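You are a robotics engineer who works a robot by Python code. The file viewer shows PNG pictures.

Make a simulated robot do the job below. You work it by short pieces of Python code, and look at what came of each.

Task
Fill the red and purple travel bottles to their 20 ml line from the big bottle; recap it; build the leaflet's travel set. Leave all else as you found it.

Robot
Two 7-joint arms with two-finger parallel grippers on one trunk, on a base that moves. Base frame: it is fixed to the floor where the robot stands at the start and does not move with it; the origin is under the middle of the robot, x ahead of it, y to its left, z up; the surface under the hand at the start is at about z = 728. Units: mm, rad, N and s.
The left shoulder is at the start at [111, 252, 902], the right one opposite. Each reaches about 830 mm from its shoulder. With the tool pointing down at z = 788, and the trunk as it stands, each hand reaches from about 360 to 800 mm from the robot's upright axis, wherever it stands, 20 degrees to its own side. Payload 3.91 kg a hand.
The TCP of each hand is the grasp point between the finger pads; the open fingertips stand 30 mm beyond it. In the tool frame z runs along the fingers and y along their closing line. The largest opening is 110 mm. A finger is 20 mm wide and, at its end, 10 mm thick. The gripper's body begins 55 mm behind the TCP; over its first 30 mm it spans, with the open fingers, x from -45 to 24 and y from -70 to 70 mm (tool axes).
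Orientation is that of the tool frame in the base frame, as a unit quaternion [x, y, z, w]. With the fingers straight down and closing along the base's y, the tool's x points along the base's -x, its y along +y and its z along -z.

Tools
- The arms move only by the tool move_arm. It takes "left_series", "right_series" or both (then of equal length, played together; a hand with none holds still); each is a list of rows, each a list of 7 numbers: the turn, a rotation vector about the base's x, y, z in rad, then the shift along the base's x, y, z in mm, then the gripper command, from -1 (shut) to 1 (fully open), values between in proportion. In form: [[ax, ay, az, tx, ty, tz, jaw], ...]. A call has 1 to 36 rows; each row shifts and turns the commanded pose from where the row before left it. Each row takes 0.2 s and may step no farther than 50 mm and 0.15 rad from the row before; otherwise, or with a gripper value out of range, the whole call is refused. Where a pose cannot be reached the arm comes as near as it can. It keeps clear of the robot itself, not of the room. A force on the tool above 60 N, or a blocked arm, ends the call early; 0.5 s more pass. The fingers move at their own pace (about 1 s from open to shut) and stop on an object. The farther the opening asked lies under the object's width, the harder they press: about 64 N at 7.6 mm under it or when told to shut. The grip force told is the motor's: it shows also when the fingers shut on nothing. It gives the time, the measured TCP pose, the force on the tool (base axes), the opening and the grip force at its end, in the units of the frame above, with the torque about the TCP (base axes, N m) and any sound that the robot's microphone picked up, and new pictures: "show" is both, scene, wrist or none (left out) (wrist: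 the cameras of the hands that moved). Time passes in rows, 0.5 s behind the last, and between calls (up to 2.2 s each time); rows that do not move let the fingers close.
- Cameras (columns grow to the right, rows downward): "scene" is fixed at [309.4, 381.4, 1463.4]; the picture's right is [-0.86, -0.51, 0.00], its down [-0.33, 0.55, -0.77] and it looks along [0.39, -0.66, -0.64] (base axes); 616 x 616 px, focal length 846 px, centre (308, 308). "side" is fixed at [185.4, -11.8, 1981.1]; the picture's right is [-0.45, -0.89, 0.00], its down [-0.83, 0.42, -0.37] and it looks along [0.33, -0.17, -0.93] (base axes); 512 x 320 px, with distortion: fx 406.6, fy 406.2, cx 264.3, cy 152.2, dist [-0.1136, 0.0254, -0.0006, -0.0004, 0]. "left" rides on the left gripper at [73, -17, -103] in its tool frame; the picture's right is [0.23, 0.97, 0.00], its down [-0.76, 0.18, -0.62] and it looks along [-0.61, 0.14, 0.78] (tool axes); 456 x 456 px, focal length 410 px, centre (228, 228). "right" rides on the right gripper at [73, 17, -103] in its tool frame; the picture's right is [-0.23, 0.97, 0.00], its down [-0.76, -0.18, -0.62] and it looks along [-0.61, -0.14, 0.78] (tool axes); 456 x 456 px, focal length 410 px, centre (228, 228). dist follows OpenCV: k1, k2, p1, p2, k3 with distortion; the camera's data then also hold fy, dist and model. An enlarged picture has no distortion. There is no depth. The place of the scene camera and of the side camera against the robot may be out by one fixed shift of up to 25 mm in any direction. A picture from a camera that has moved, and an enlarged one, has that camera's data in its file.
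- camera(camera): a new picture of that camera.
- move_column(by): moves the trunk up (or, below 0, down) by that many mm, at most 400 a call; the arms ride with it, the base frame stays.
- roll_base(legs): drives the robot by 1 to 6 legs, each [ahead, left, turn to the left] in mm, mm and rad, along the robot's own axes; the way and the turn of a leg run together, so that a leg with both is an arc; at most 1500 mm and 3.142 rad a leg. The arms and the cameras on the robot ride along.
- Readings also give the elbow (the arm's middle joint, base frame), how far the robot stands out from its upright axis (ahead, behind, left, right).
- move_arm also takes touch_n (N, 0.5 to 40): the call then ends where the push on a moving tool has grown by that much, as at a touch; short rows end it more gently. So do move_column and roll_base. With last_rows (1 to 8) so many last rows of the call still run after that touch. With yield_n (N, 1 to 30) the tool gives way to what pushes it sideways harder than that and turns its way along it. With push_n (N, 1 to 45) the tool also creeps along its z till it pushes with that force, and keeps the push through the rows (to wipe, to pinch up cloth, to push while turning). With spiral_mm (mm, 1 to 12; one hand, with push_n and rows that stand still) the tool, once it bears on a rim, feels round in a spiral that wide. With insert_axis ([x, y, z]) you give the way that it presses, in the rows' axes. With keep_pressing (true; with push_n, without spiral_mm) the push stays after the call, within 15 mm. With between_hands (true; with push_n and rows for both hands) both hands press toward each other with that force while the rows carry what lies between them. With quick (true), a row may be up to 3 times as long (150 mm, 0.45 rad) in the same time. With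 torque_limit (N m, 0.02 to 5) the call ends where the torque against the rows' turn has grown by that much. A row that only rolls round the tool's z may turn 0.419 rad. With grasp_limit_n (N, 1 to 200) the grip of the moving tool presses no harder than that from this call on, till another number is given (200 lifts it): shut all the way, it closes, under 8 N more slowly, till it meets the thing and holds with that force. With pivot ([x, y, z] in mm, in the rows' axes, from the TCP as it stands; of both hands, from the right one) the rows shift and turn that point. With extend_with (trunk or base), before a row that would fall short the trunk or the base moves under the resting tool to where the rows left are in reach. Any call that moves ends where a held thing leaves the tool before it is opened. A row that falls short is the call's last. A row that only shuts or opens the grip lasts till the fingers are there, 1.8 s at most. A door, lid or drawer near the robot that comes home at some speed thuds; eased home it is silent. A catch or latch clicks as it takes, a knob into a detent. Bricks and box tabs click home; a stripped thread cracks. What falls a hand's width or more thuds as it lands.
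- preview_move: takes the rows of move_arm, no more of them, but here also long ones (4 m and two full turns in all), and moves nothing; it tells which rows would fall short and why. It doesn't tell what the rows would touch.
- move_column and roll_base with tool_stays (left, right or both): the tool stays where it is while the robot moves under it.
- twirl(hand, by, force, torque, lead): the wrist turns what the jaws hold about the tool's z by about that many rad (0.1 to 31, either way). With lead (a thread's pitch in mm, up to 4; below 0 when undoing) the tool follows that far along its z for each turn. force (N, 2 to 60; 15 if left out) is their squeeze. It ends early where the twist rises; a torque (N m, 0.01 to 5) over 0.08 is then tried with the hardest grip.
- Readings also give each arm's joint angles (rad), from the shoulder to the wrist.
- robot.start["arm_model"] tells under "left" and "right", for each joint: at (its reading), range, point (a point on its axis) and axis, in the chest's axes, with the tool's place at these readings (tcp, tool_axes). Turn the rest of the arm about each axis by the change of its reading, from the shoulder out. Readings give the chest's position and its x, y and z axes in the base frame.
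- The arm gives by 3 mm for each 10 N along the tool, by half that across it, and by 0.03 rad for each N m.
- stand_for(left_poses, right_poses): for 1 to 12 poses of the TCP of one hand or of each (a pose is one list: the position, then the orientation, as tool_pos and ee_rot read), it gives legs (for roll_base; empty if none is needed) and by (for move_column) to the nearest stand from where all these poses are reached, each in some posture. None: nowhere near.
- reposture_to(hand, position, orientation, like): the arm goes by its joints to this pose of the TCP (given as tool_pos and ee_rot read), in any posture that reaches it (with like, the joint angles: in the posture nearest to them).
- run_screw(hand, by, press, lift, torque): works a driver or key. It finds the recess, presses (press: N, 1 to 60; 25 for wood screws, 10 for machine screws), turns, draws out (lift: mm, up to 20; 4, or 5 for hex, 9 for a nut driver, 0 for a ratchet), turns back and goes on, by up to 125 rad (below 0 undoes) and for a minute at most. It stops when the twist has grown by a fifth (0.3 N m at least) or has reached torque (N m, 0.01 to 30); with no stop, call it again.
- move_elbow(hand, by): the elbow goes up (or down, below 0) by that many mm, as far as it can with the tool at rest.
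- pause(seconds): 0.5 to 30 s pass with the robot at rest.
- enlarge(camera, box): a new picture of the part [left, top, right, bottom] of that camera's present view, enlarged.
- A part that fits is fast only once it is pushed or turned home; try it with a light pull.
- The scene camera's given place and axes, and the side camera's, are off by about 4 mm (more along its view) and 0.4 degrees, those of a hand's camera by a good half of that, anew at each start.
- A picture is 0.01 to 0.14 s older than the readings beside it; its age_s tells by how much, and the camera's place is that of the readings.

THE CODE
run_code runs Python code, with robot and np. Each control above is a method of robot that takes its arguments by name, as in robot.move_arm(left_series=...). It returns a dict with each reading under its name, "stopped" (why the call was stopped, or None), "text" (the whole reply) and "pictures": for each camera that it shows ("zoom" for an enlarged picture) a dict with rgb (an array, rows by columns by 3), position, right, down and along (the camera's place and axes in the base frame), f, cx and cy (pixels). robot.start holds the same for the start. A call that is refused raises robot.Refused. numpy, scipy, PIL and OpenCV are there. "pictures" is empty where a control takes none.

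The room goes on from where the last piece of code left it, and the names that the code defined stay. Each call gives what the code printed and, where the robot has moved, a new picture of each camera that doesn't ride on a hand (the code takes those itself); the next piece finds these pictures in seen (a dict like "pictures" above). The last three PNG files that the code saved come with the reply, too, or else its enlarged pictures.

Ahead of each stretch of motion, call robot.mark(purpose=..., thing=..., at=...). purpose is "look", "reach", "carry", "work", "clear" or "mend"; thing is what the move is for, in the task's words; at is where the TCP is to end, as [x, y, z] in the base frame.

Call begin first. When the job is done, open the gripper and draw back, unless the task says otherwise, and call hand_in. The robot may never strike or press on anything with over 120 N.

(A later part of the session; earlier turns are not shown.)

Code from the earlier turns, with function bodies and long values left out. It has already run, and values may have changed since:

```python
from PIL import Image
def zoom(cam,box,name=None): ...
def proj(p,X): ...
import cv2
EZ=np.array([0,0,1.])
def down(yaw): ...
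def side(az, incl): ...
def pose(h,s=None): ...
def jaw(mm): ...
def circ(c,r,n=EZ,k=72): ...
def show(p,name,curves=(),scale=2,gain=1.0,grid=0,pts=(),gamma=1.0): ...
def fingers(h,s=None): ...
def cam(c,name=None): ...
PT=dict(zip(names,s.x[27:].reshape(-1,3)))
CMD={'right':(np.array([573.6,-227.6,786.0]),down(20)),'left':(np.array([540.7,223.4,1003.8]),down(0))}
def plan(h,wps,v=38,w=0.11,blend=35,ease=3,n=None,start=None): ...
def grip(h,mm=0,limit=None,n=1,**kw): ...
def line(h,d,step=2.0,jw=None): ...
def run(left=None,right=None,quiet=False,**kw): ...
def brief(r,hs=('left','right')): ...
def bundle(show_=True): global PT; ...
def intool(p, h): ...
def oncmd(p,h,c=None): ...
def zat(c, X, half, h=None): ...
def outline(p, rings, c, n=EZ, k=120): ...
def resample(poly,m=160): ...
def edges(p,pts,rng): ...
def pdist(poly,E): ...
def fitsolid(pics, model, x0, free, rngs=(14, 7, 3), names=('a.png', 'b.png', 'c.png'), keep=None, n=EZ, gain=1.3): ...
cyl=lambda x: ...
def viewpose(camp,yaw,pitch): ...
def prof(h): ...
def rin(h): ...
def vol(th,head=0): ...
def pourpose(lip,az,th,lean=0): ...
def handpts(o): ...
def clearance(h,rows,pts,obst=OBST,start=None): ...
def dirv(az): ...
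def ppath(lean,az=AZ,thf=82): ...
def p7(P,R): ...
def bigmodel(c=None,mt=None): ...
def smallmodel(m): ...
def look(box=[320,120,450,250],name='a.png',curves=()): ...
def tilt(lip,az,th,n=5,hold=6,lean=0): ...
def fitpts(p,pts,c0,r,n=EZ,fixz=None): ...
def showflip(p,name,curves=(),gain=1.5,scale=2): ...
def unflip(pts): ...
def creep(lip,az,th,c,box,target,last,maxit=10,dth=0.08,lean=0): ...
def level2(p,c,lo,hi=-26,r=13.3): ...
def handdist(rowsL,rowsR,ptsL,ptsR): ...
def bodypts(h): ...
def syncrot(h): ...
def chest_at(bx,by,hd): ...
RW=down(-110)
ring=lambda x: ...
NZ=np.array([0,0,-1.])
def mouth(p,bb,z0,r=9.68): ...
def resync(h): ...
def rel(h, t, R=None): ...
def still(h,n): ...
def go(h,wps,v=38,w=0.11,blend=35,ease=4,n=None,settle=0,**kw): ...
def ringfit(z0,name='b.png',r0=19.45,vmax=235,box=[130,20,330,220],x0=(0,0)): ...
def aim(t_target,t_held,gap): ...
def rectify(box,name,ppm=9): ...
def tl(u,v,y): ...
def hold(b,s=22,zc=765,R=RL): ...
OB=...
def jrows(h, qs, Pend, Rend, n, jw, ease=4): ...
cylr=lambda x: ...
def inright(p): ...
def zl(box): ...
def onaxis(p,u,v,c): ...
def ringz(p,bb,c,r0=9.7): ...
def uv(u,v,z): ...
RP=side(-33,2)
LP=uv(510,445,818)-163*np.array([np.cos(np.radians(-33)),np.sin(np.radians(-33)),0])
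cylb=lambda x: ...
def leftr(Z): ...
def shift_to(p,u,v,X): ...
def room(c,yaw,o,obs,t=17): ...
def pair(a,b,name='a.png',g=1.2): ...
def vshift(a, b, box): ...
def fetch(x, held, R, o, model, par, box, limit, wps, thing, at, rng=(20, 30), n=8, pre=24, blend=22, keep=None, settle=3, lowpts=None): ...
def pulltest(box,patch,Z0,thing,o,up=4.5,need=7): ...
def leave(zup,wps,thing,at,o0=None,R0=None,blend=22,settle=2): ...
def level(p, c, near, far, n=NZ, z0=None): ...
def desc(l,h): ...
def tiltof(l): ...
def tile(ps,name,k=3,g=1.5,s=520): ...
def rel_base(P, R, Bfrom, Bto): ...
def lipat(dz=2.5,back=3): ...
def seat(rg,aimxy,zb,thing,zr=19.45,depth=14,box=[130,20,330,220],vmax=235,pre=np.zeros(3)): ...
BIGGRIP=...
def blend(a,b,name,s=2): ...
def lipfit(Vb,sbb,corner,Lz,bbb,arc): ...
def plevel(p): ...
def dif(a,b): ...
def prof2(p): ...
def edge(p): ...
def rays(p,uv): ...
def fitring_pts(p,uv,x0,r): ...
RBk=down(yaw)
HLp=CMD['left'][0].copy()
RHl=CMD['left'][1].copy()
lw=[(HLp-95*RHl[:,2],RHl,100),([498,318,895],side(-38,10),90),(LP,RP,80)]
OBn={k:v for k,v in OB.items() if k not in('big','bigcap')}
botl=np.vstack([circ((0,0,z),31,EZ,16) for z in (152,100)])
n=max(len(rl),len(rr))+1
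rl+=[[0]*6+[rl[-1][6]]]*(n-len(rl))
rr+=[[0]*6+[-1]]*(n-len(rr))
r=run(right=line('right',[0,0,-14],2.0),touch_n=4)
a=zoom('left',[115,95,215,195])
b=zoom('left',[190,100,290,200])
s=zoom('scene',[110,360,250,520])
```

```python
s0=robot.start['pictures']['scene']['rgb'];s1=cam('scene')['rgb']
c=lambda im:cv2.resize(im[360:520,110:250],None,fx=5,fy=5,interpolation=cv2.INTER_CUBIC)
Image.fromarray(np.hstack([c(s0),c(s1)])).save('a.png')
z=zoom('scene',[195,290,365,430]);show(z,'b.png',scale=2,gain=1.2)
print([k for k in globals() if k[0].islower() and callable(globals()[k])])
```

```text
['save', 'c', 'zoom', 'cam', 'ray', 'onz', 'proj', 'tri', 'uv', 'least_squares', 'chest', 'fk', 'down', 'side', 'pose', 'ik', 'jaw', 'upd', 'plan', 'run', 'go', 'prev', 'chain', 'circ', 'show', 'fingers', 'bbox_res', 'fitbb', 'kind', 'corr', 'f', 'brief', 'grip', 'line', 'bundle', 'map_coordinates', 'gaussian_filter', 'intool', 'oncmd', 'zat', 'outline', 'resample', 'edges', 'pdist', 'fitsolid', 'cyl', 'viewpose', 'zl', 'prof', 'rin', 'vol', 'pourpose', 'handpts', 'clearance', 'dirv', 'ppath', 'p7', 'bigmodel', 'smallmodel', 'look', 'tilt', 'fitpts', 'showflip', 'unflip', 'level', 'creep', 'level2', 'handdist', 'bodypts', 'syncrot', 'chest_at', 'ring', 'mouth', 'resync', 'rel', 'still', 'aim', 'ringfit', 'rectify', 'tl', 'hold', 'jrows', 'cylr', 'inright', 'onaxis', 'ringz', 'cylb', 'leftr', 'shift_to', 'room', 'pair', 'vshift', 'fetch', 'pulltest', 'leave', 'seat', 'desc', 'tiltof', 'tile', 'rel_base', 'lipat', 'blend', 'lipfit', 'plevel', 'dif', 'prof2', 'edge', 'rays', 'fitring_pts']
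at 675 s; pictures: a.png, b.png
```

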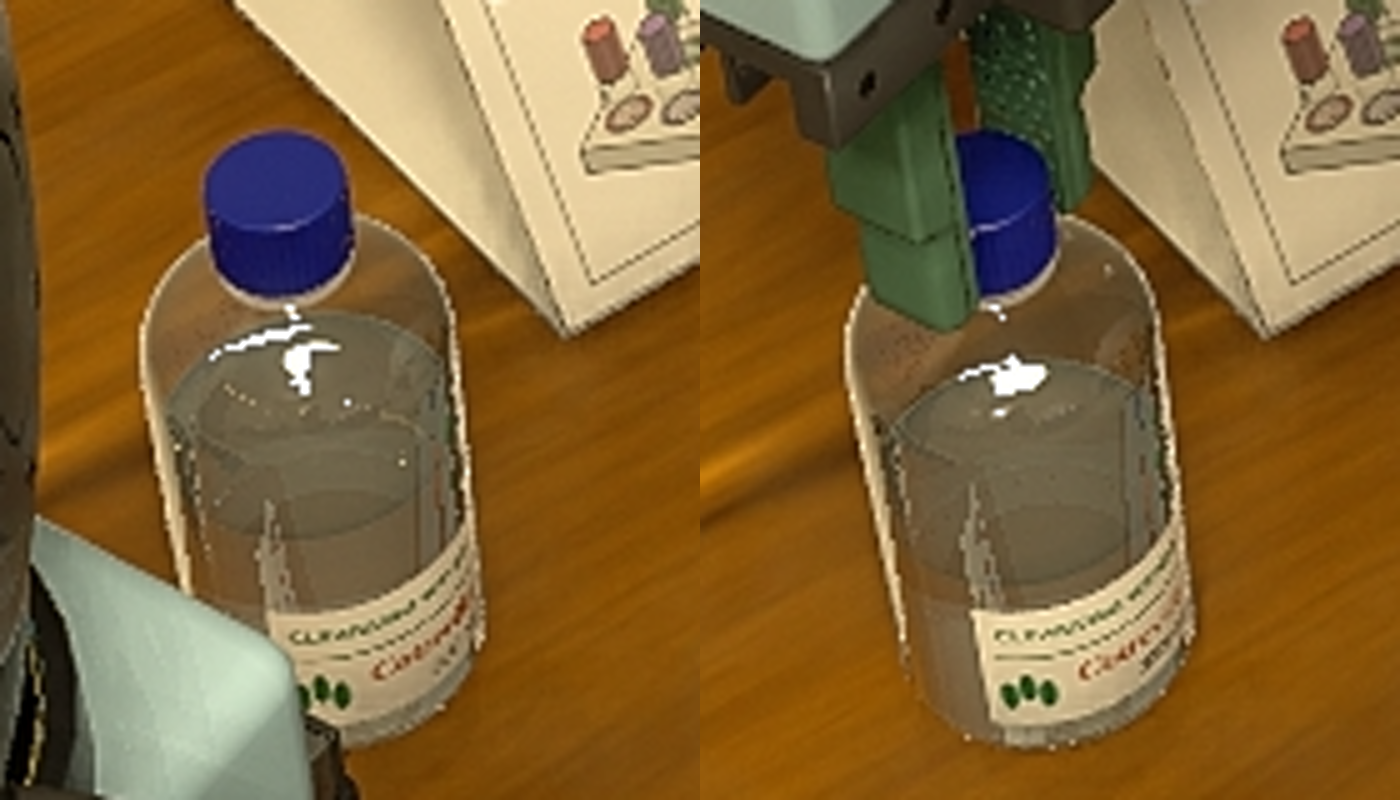

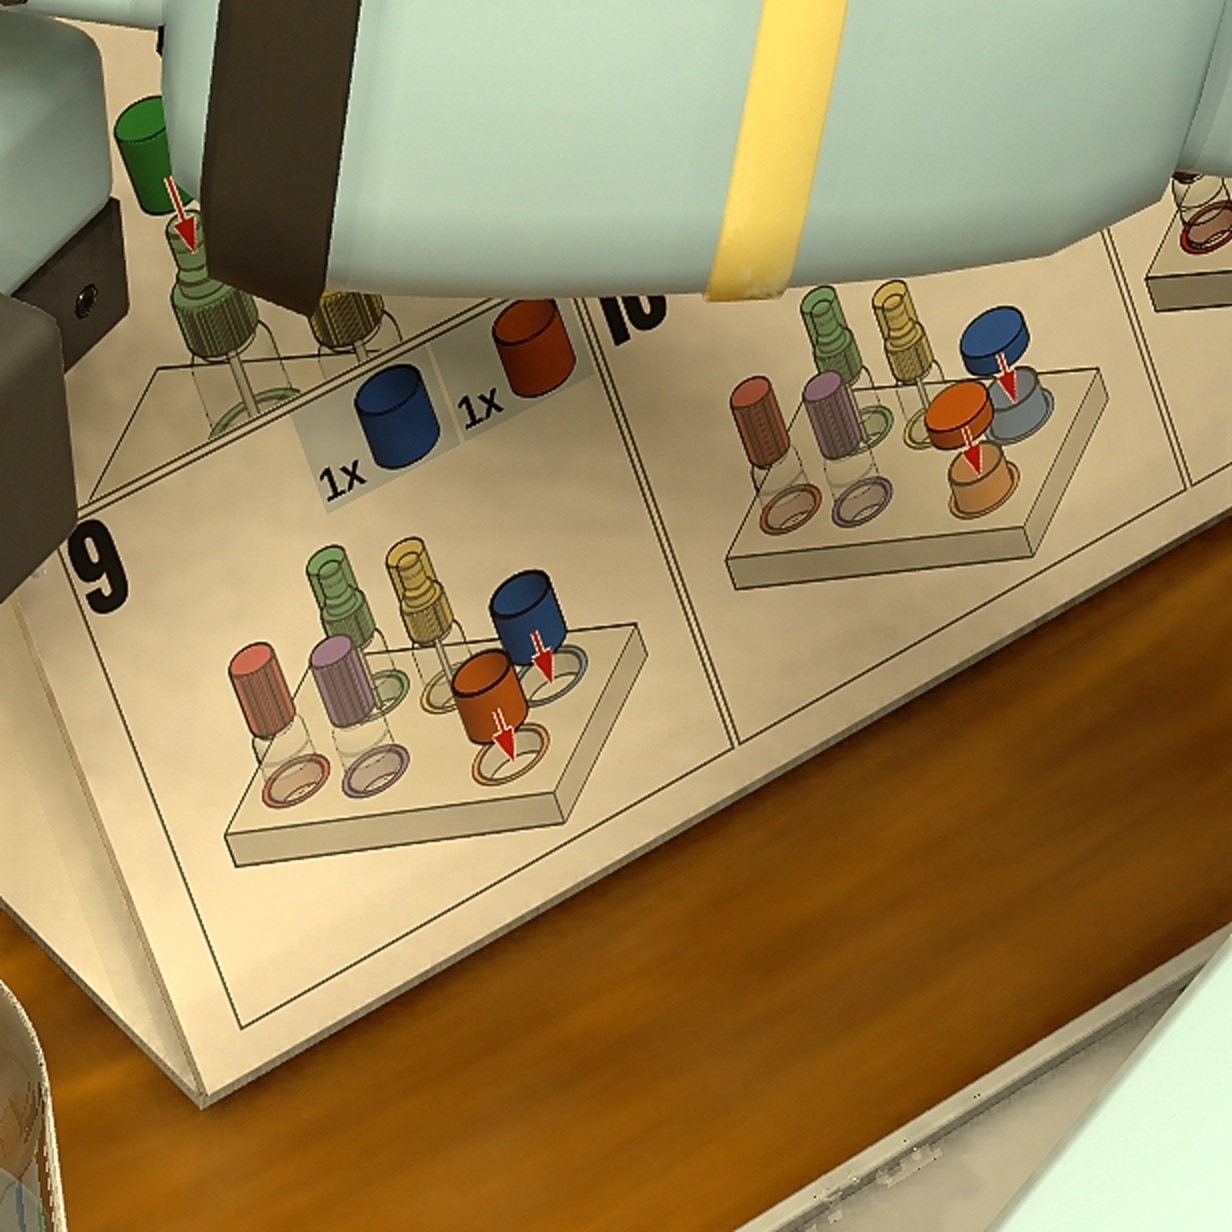

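```python
robot.mark(purpose='clear',thing='big bottle',at=[725,-53,915])
grip('right',42,quiet=True)
hv=np.r_[PT['rnoz'][:2],804]
ok=leave(918,[([600,-230,885],down(-130),32),(hv+[0,0,14],RW,28),(hv,RW,28)],'red nozzle',np.r_[PT['rnoz'][:2],775],blend=25)
pr=cam('right');Zn=zoom('right',[158,40,298,180]);pair(pr,Zn,'a.png',1.3)
```

```text
{'g': (264.4, 0), 'y': (229.6, 0), 'b1': (110.7, 6), 'b2': (114.8, 0), 'big': (14.0, 0), 'rcap': (127.3, 12), 'pcap': (94.7, 18), 'bigcap': (-2.9, 0), 'r': (327.5, 0), 'p': (295.9, 0)} zmin 774.0
  ! right_mean force: [-0.16, 0.27, 0.34]
t=679.6 right pos [ 532.8 -309.3  804.8] cmd [ 533.3 -309.1  804. ] rot err deg [-0.03, -0.16, 0.05] F [0.3, 0.2, 0.1] T [-0.03, -0.01, 0.01] open 28.3 grip 0.0 q [2.25, 1.59, -1.56, 1.64, -1.57, 1.61, -1.03]
at 680 s; pictures: scene, side, a.png
```

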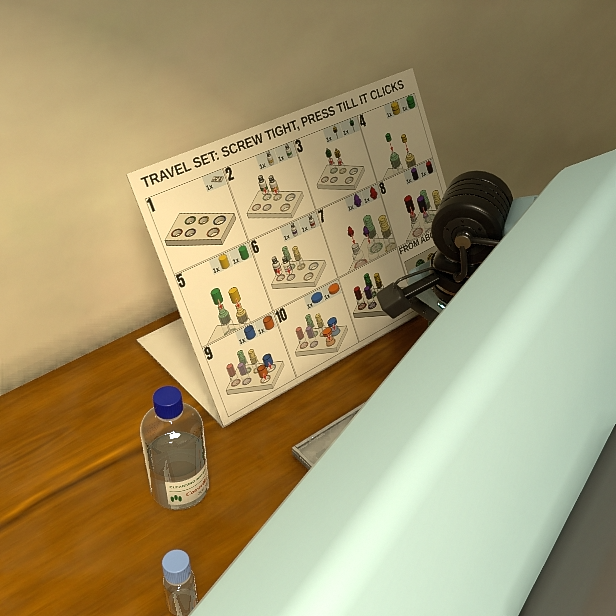

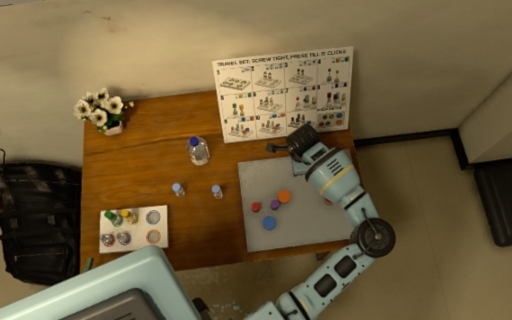

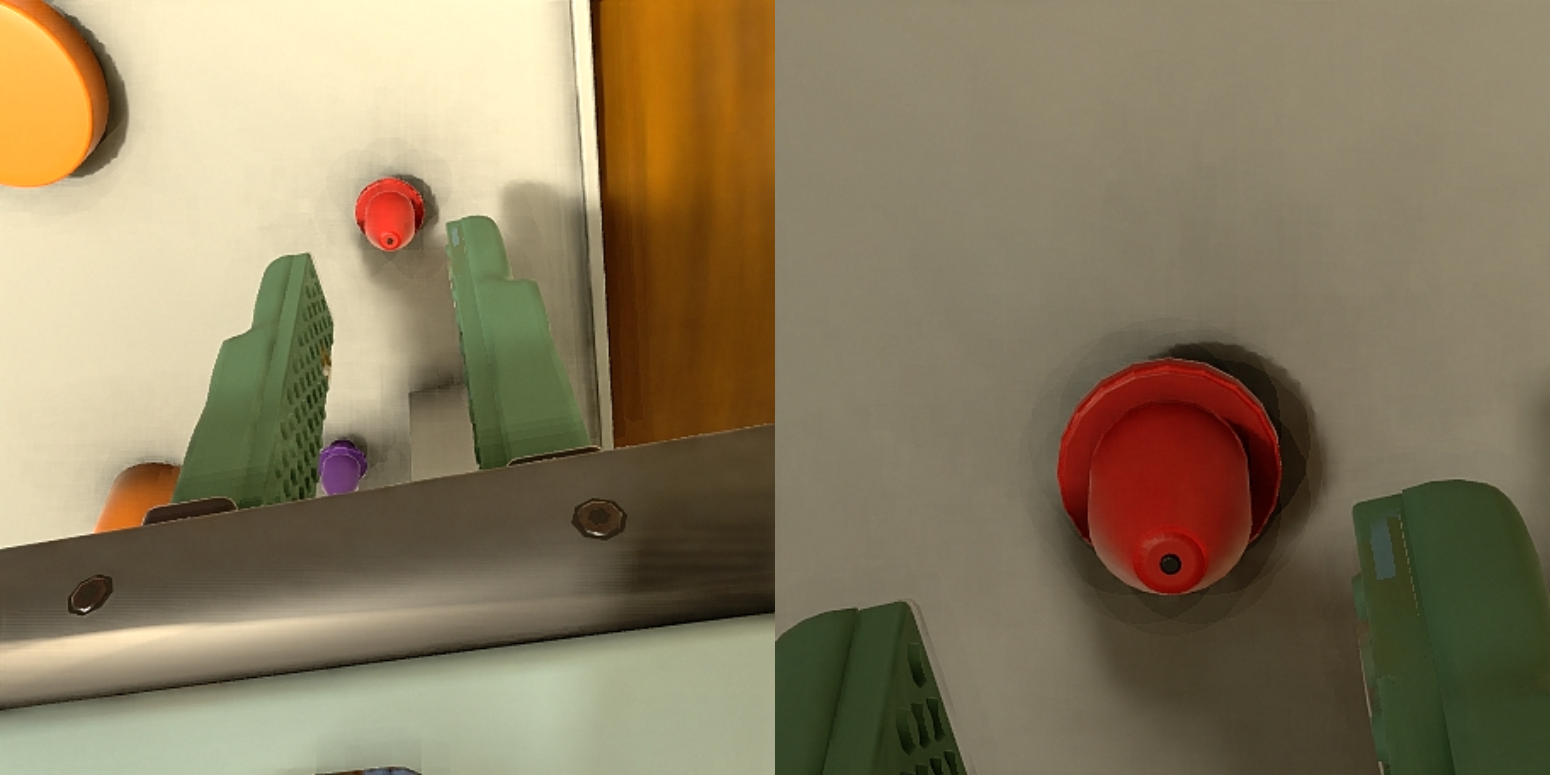

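```python
Zn=zoom('right',[191,88,267,164]);Zp2=zoom('right',[164,230,240,306]);pair(Zn,Zp2,'a.png',1.6)
rectify([325,180,405,275],'b.png',ppm=9)
z=zoom('scene',[340,185,385,230]);show(z,'c.png',scale=1,gain=1.3)
```

```text
at 680 s; pictures: a.png, b.png, c.png
```

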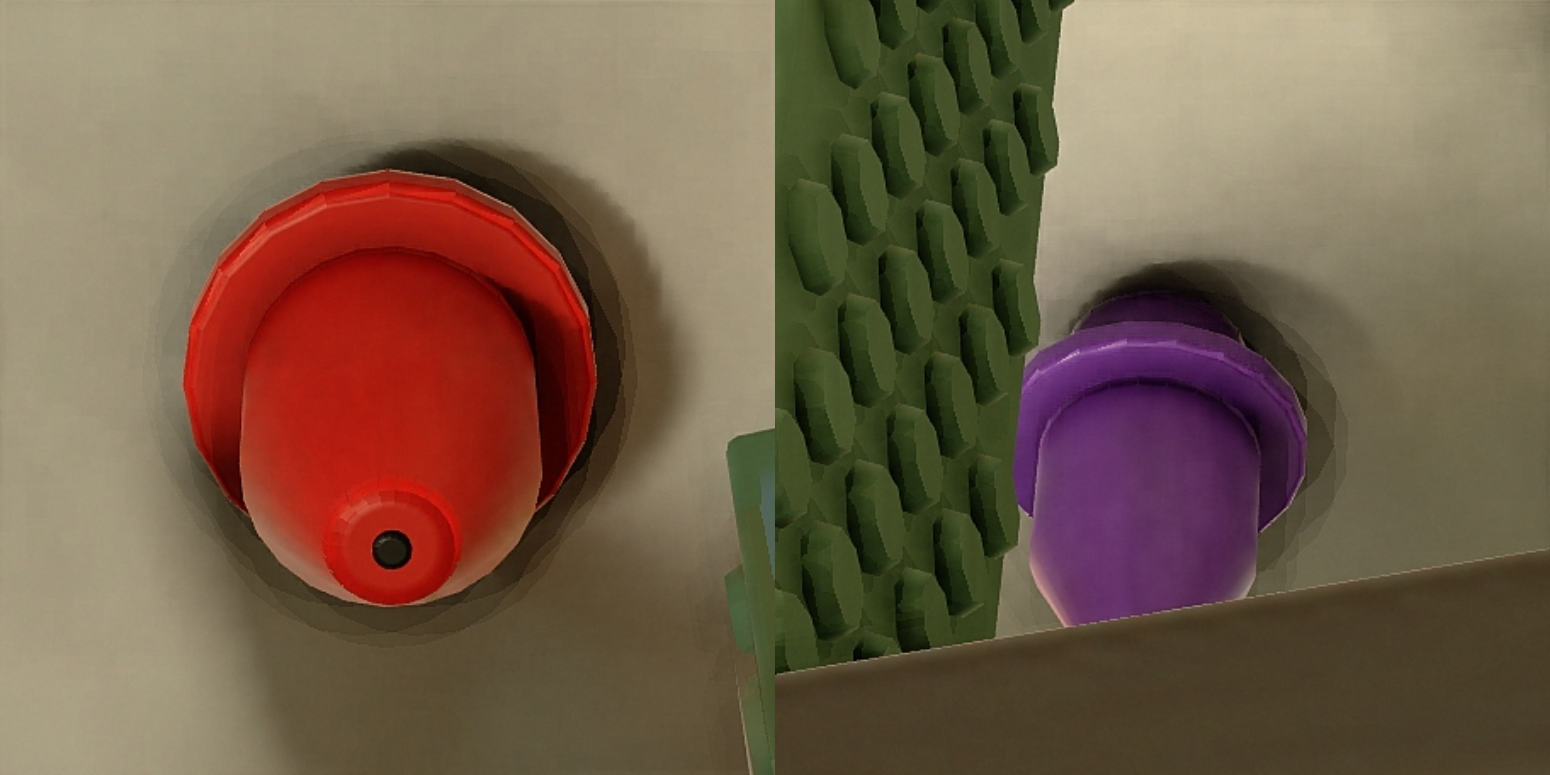

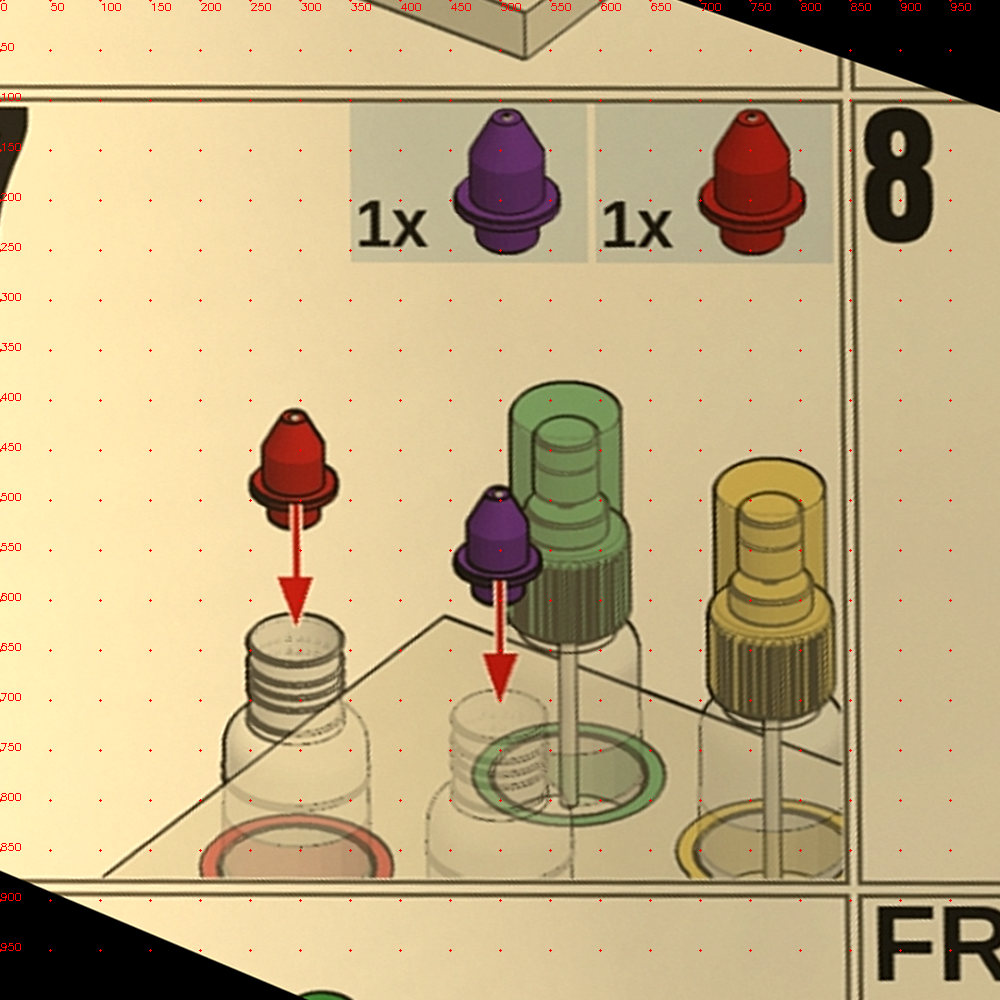

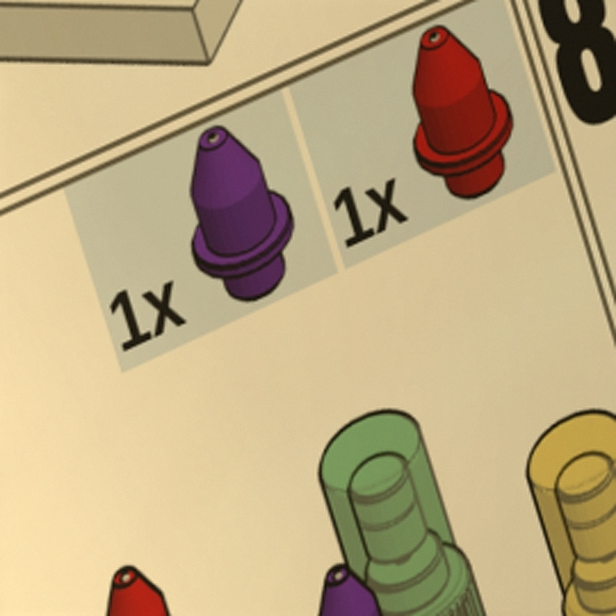

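```python
def noz(x):
    # x: flange top centre (tool), r flange, r body, h body, h tip
    return [([(0,x[3]-.35),(-.35,x[3]),(-1.15,x[3]),(-1.5,x[3]-.35)],x[:3]),([(x[6],2.1),(x[6]-.4,2.5),(x[5],x[4]),(0,x[4])],x[:3])]
p=intool(Zn,'right')
def tipz(p,uv,xy):
    d=rays(p,[uv])[0];o=np.array(p['position']);t=((np.array(xy)-o[:2])@d[:2])/(d[:2]@d[:2]);X=o+t*d;return X
for rf in (8.3,8.5,8.7):
    m=lambda x:[([(0,x[3]-.35),(-.35,x[3]),(-1.15,x[3]),(-1.5,x[3]-.35)],x[:3])]
    x=fitsolid([p],m,[0.3,0.2,63,rf],[0,1,2],rngs=(14,7,4,3),keep=lambda i,j,E:E[:,1]<295,n=NZ,names=['a.png'])
    print(rf,'tip',np.round(tipz(p,(392/1.7,550/1.7),x[:2]),2),'floor',pose('right')[0][2]-733.5)
```

```text
fit [3.42, 1.35, 53.93, 8.3] inliers 0.92
8.3 tip [ 3.4  1.4 39.3] floor 71.29999999999995
fit [1.73, 0.97, 57.73, 8.5] inliers 0.93
8.5 tip [ 1.7  1.  42.8] floor 71.29999999999995
fit [0.07, 0.6, 61.46, 8.7] inliers 0.91
8.7 tip [ 0.1  0.6 46.1] floor 71.29999999999995
at 680 s; pictures: a.png
```

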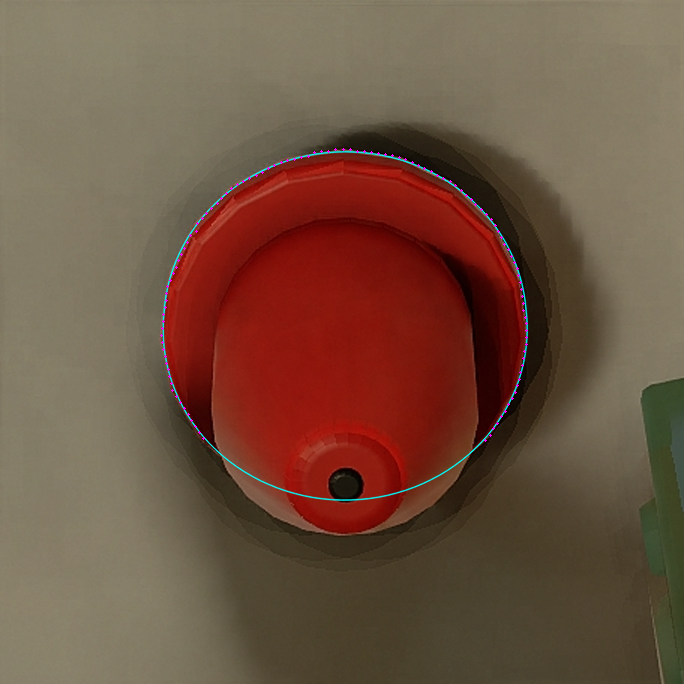

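```python
flg=lambda x:[([(0,x[3]-.35),(-.35,x[3]),(-1.15,x[3]),(-1.5,x[3]-.35)],x[:3])]
kf=lambda i,j,E:E[:,1]<E[:,1].min()+0.66*(E[:,1].max()-E[:,1].min())
RF=8.73
x=fitsolid([p],flg,[0.1,0.6,62,RF],[0,1,2],rngs=(14,7,4,3),keep=kf,n=NZ,names=['a.png'])
heldN=[0.3,-0.4,31.6]
pc=intool(cam('right'),'right');print(proj(pc,np.array([heldN])))
u,v=proj(pc,np.array([heldN]))[0];BN=[int(u-45),int(v-40),int(u+45),int(v+50)];print(BN)
lowN=circ((0,0,41),6,EZ,8)
x2=fetch(x,heldN,RW,26,flg,[RF],BN,60,[815,([545,-150,860],RW,None),([558,200,870],RW,None),([589.6,307.2,868],RW,None),([589.6,307.2,856],RW,None)],'red nozzle',[589.6,307.2,833],rng=(8,14),pre=16,keep=kf,lowpts=lowN)
Zh=zoom('right',[158,60,298,200]);Zl=zoom('left',[115,55,215,155]);pair(Zh,Zl,'a.png',1.3)
```

```text
fit [-0.39, 0.5, 62.6, 8.73] inliers 0.95
[[226.8 159.9]]
[181, 119, 271, 209]
t=681.5 right pos [ 533.9 -310.7  771.4] cmd [ 534.  -310.1  773. ] rot err deg [-0.03, -0.16, 0.05] F [0.2, 0.4, -0.6] T [0.03, 0.0, 0.0] open 26.3 grip 0.0 q [2.18, 1.59, -1.6, 1.64, -1.58, 1.51, -1.04]
fit [1.52, -0.3, 28.86, 8.73] inliers 0.92
t=682.2 right pos [ 534.5 -310.1  774.9] cmd [ 534.3 -309.3  775.2] rot err deg [-0.03, -0.16, 0.05] F [0.3, 0.6, -0.7] T [-0.01, -0.02, 0.02] open 15.5 grip 64.4 q [2.19, 1.59, -1.59, 1.64, -1.58, 1.52, -1.04]
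odd opening
at 682 s; pictures: scene, side, b.png, a.png
```

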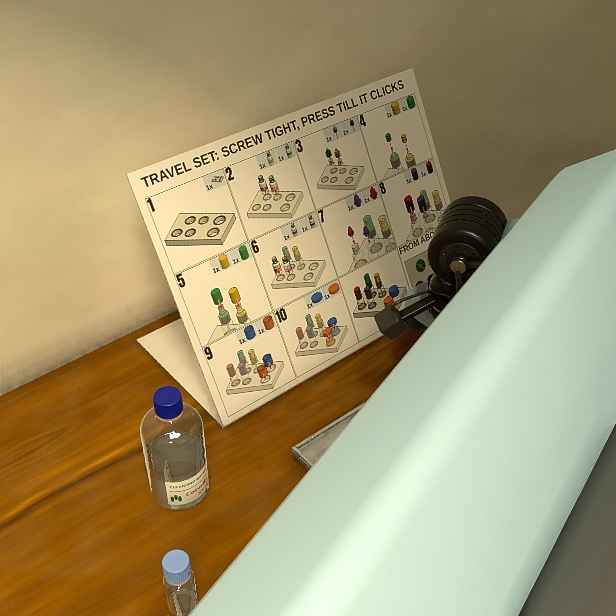

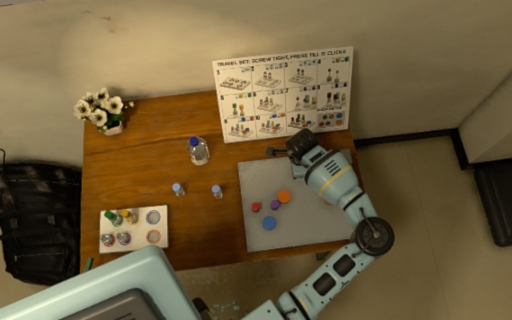

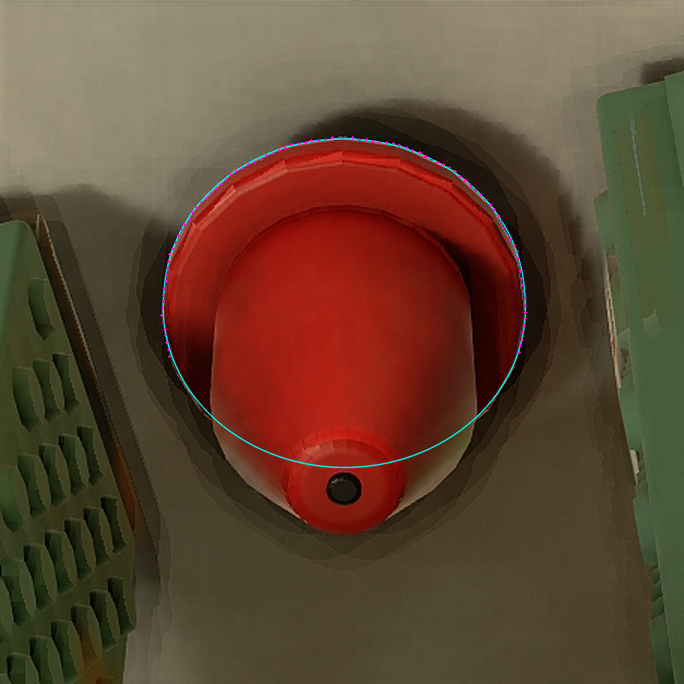

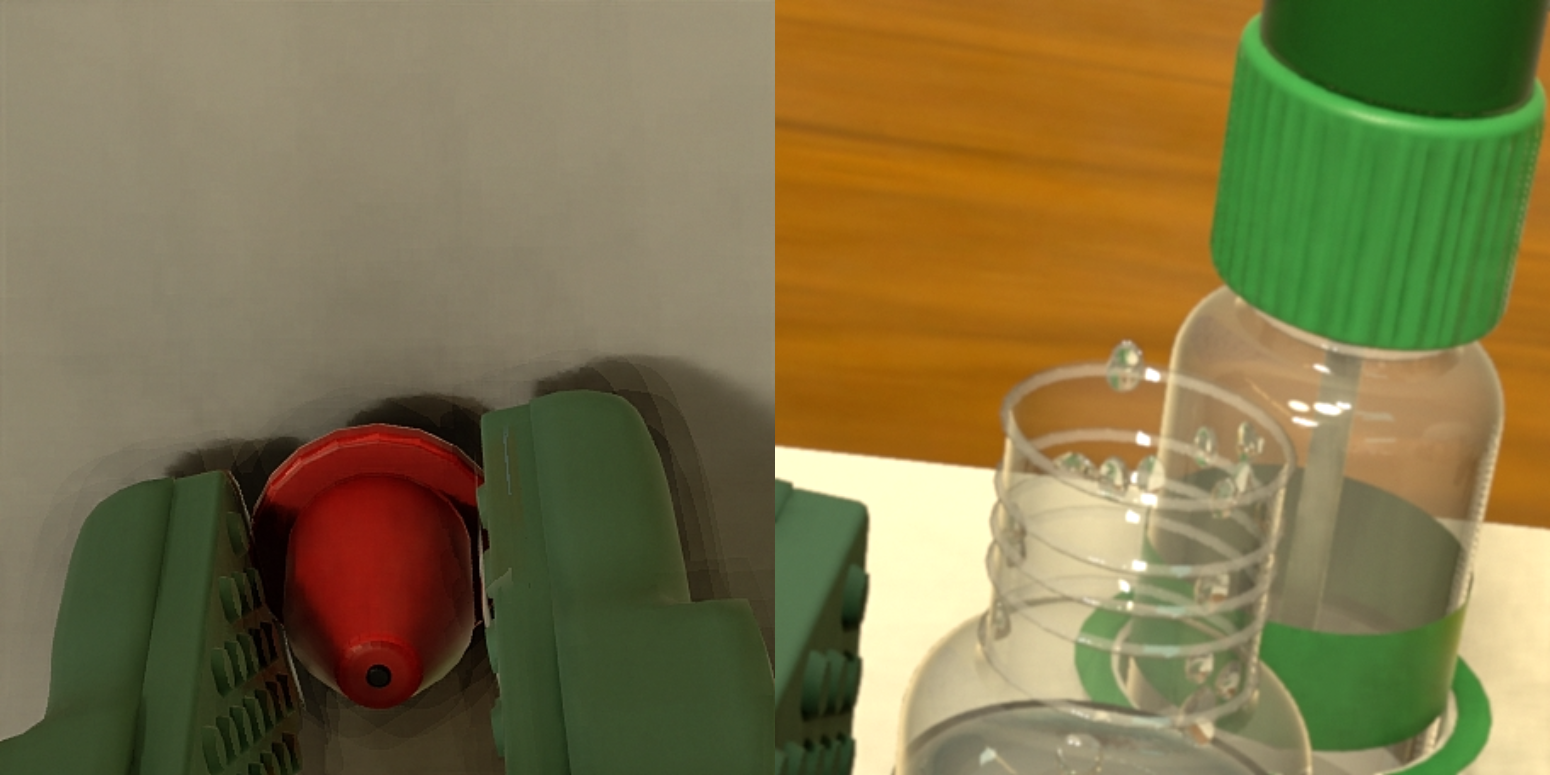

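```python
Zh=zoom('right',BN);ph=intool(Zh,'right')
kf2=lambda i,j,E:(E[:,1]<E[:,1].min()+0.3*(E[:,1].max()-E[:,1].min()))|((E[:,0]<228)&(E[:,1]<E[:,1].min()+0.55*(E[:,1].max()-E[:,1].min())))
for rf in (8.3,8.47,8.73):
    x=fitsolid([ph],flg,[1.5,-0.3,29,rf],[0,1,2],rngs=(20,10,5,3),keep=kf2,n=NZ,names=['a.png'])
show(ph,'b.png',curves=fingers(15.5) if False else (),scale=2,gain=1.5)
```

```text
fit [4.2, 0.42, 24.62, 8.3] inliers 0.83
fit [2.78, 0.08, 27.25, 8.47] inliers 0.86
fit [0.55, -0.46, 31.44, 8.73] inliers 0.83
at 682 s; pictures: a.png, b.png
```

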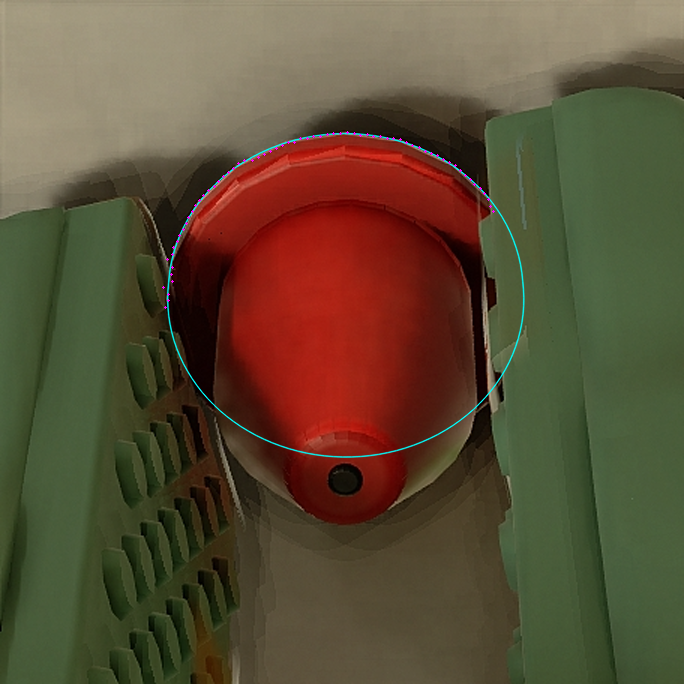

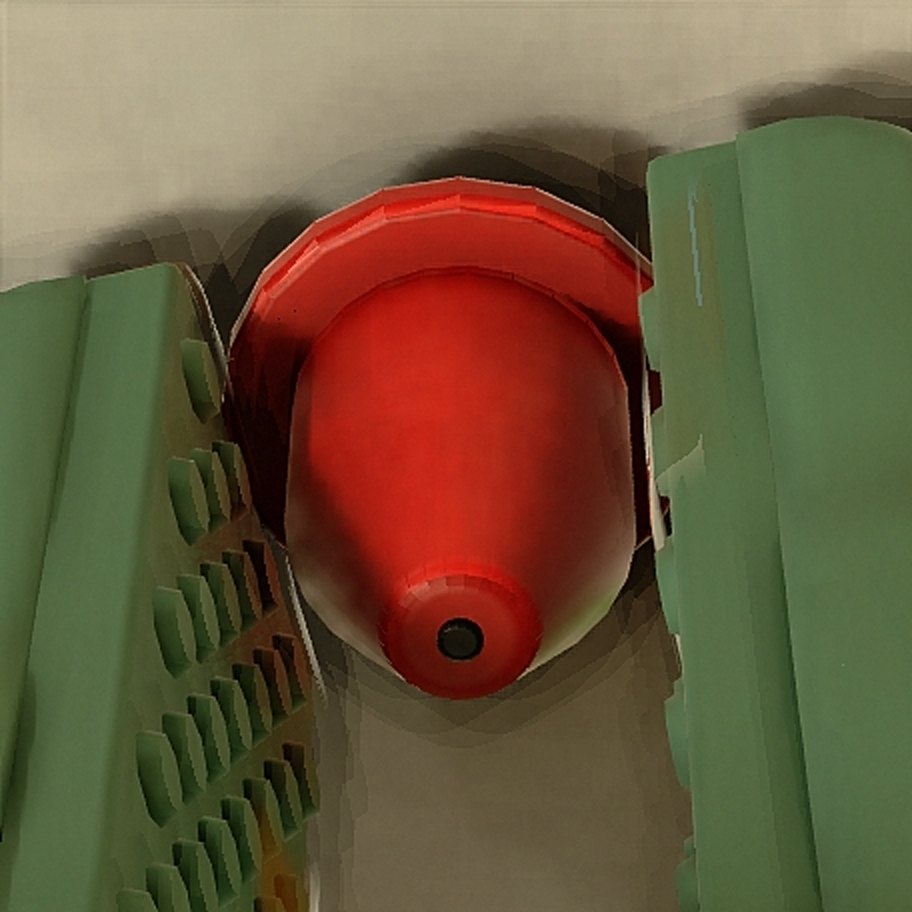

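```python
for z in (28,30,32,34):
    print(z,np.round(proj(ph,np.array([[10.3,-8.15,z],[10.3,7.35,z],[10.3,-8.9,z],[10.3,8.1,z]]))*2).tolist())
# two-view fit of the flange radius from the hover and the grasp picture (tool z readings 804.8, 774.9)
for rf in (8.3,8.47,8.6,8.73,8.9):
    a=fitsolid([p],flg,[0.1,0.6,62,rf],[0,1,2],rngs=(14,7,4,3),keep=kf,n=NZ,names=['a.png'])
    b=fitsolid([ph],flg,[1.5,-0.3,29,rf],[0,1,2],rngs=(20,10,5,3),keep=kf2,n=NZ,names=['a.png'])
    print(rf,np.round(np.array([532.8,-309.3,804.8])+RW@a[:3],1),np.round(pose('right')[0]+RW@b[:3],1))
```

```text
28 [[182.0, 263.0], [616.0, 170.0], [161.0, 268.0], [638.0, 165.0]]
30 [[185.0, 237.0], [615.0, 144.0], [165.0, 241.0], [636.0, 140.0]]
32 [[188.0, 211.0], [613.0, 119.0], [168.0, 216.0], [634.0, 114.0]]
34 [[191.0, 186.0], [612.0, 94.0], [171.0, 190.0], [633.0, 90.0]]
fit [3.26, 1.32, 54.38, 8.3] inliers 0.94
fit [4.2, 0.42, 24.62, 8.3] inliers 0.83
8.3 [ 535.2 -306.7  750.4] [ 536.3 -306.3  750.3]
fit [1.81, 0.99, 57.65, 8.47] inliers 0.94
fit [2.78, 0.08, 27.25, 8.47] inliers 0.86
8.47 [ 534.4 -307.9  747.2] [ 535.5 -307.5  747.6]
fit [0.71, 0.74, 60.13, 8.6] inliers 0.97
fit [1.69, -0.19, 29.3, 8.6] inliers 0.86
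8.6 [ 533.7 -308.9  744.7] [ 534.9 -308.5  745.6]
fit [-0.39, 0.5, 62.6, 8.73] inliers 0.95
fit [0.55, -0.46, 31.44, 8.73] inliers 0.83
8.73 [ 533.1 -309.8  742.2] [ 534.3 -309.4  743.5]
fit [-1.86, 0.16, 65.93, 8.9] inliers 0.97
fit [-0.82, -0.79, 33.98, 8.9] inliers 0.86
8.9 [ 532.3 -311.1  738.9] [ 533.5 -310.6  740.9]
at 682 s; pictures: a.png
```

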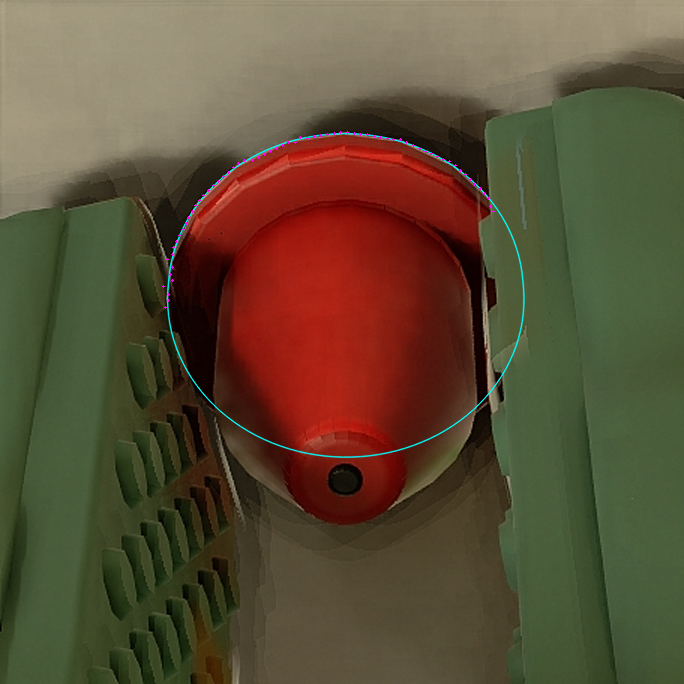

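```python
robot.mark(purpose='mend',thing='red nozzle',at=[535,-307.5,778.4])
d=pose('right')[1]@np.array([1.9,0,-3.3])
r=run(right=[[0]*6+[jaw(21)],[0,0,0]+[float(v) for v in d]+[jaw(21)],[0]*6+[jaw(21)],[0]*6+[-1]],grasp_limit_n=60)
Zh=zoom('right',BN);ph=intool(Zh,'right');RF=8.55
x=fitsolid([ph],flg,[0.3,-0.2,32,RF],[0,1,2],rngs=(20,10,5,3),keep=kf2,n=NZ,names=['a.png'])
```

```text
! right_mean force: [0.14, 0.27, 0.52]
t=683.7 right pos [ 533.1 -306.7  777.3] cmd [ 534.9 -307.5  778.5] rot err deg [-0.06, -0.32, 0.05] F [-0.4, 0.1, 0.1] T [-0.03, 0.02, -0.02] open 9.8 grip 63.8 q [2.19, 1.59, -1.59, 1.64, -1.57, 1.53, -1.03]
fit [-9.23, -2.74, 52.81, 8.55] inliers 0.72
at 684 s; pictures: scene, side, a.png
```

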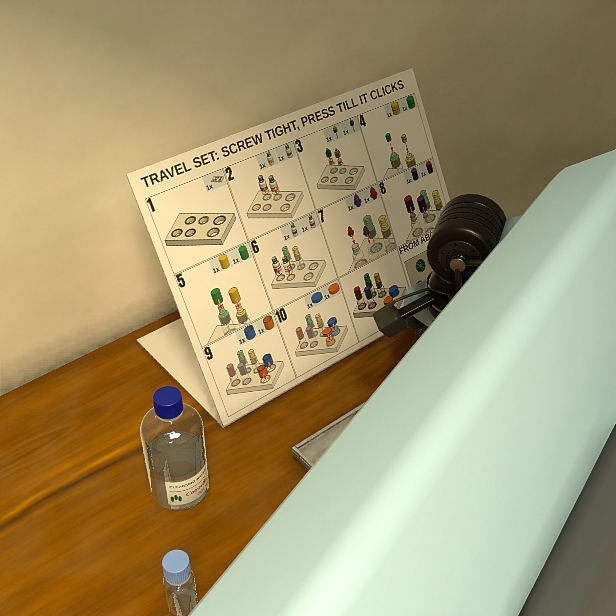

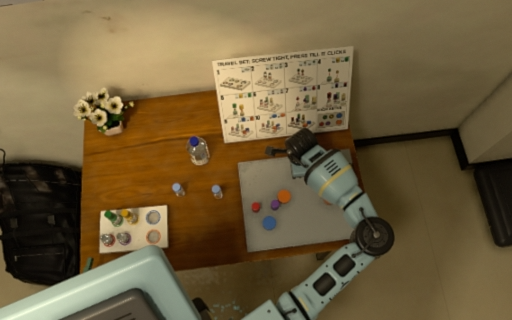

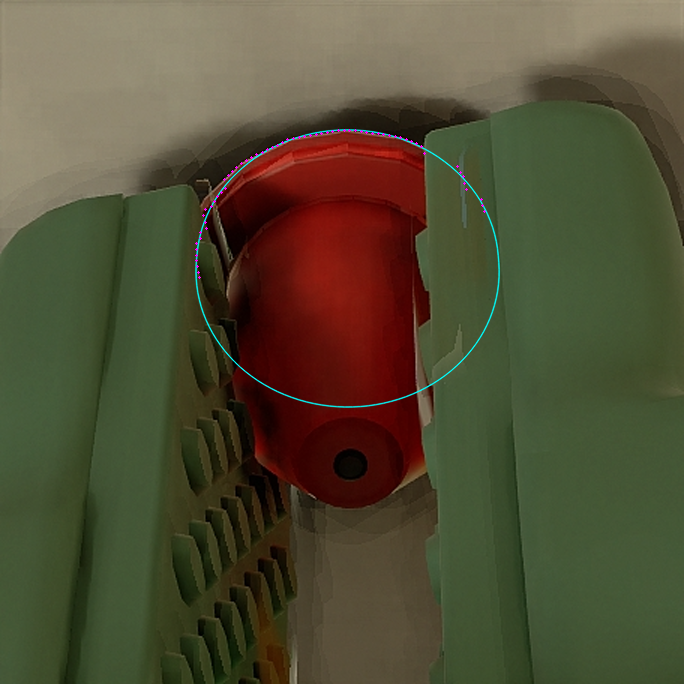

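```python
kf3=lambda i,j,E:(E[:,0]>145)&(E[:,0]<278)&(E[:,1]<150)
for z in (30.5,31.5,32.5,33.5):
    x=fitsolid([ph],flg,[0.3,-0.2,z,RF],[0,1],rngs=(14,7,3),keep=kf3,n=NZ,names=['a.png']);print('   tip',np.round(tipz(ph,(350/1.5,463/1.5),x[:2]),2))
def carry(zl,wps,thing,at,low,settle=3,blend=22,o=12):
    P0_=CMD['right'][0];w=[([P0_[0],P0_[1],zl],CMD['right'][1],None)]+wps
    rr=plan('right',w,v=42,blend=blend,ease=5);rr+=[[0]*6+[-1]]*settle
    clearance('right',rr,np.vstack([handpts(o),low]),OB)
    pv=robot.preview_move(right_series=rr)['text']
    if not pv.startswith('every'): print(pv);return None
    robot.mark(purpose='carry',thing=thing,at=[float(v) for v in at]);return run(right=rr)
r=carry(815,[([545,-150,860],RW,None),([558,200,870],RW,None),([589.6,307.2,868],RW,None),([589.6,307.2,855],RW,None)],'red nozzle',[589.6,307.2,833],lowN)
Zh=zoom('right',[178,70,278,170]);Zl=zoom('left',[115,45,215,145]);pair(Zh,Zl,'a.png',1.3)
```

```text
fit [1.25, -0.11, 30.5, 8.55] inliers 1.0
   tip [ 1.2 -0.1 16. ]
fit [0.79, -0.23, 31.5, 8.55] inliers 1.0
   tip [ 0.8 -0.2 16.8]
fit [0.32, -0.37, 32.5, 8.55] inliers 1.0
   tip [ 0.3 -0.3 17.5]
fit [-0.15, -0.5, 33.5, 8.55] inliers 1.0
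   tip [-0.2 -0.4 18.3]
{'g': (30.0, 18), 'y': (25.2, 16), 'b1': (26.7, 9), 'b2': (66.9, 12), 'big': (102.8, 9), 'rcap': (66.6, 6), 'pcap': (66.9, 5), 'bigcap': (96.7, 9), 'r': (12.0, 21), 'p': (25.9, 17)} zmin 741.5
  ! right_mean force: [-0.36, -0.15, -0.06]
t=688.8 right pos [588.5 307.  852.7] cmd [589.6 307.2 855. ] rot err deg [-0.16, 0.03, -0.04] F [1.0, 0.5, -0.3] T [0.04, 0.0, 0.0] open 9.5 grip 63.9 q [2.35, 0.14, -1.59, 1.33, -1.44, 1.61, 0.11]
at 689 s; pictures: scene, side, a.png
```

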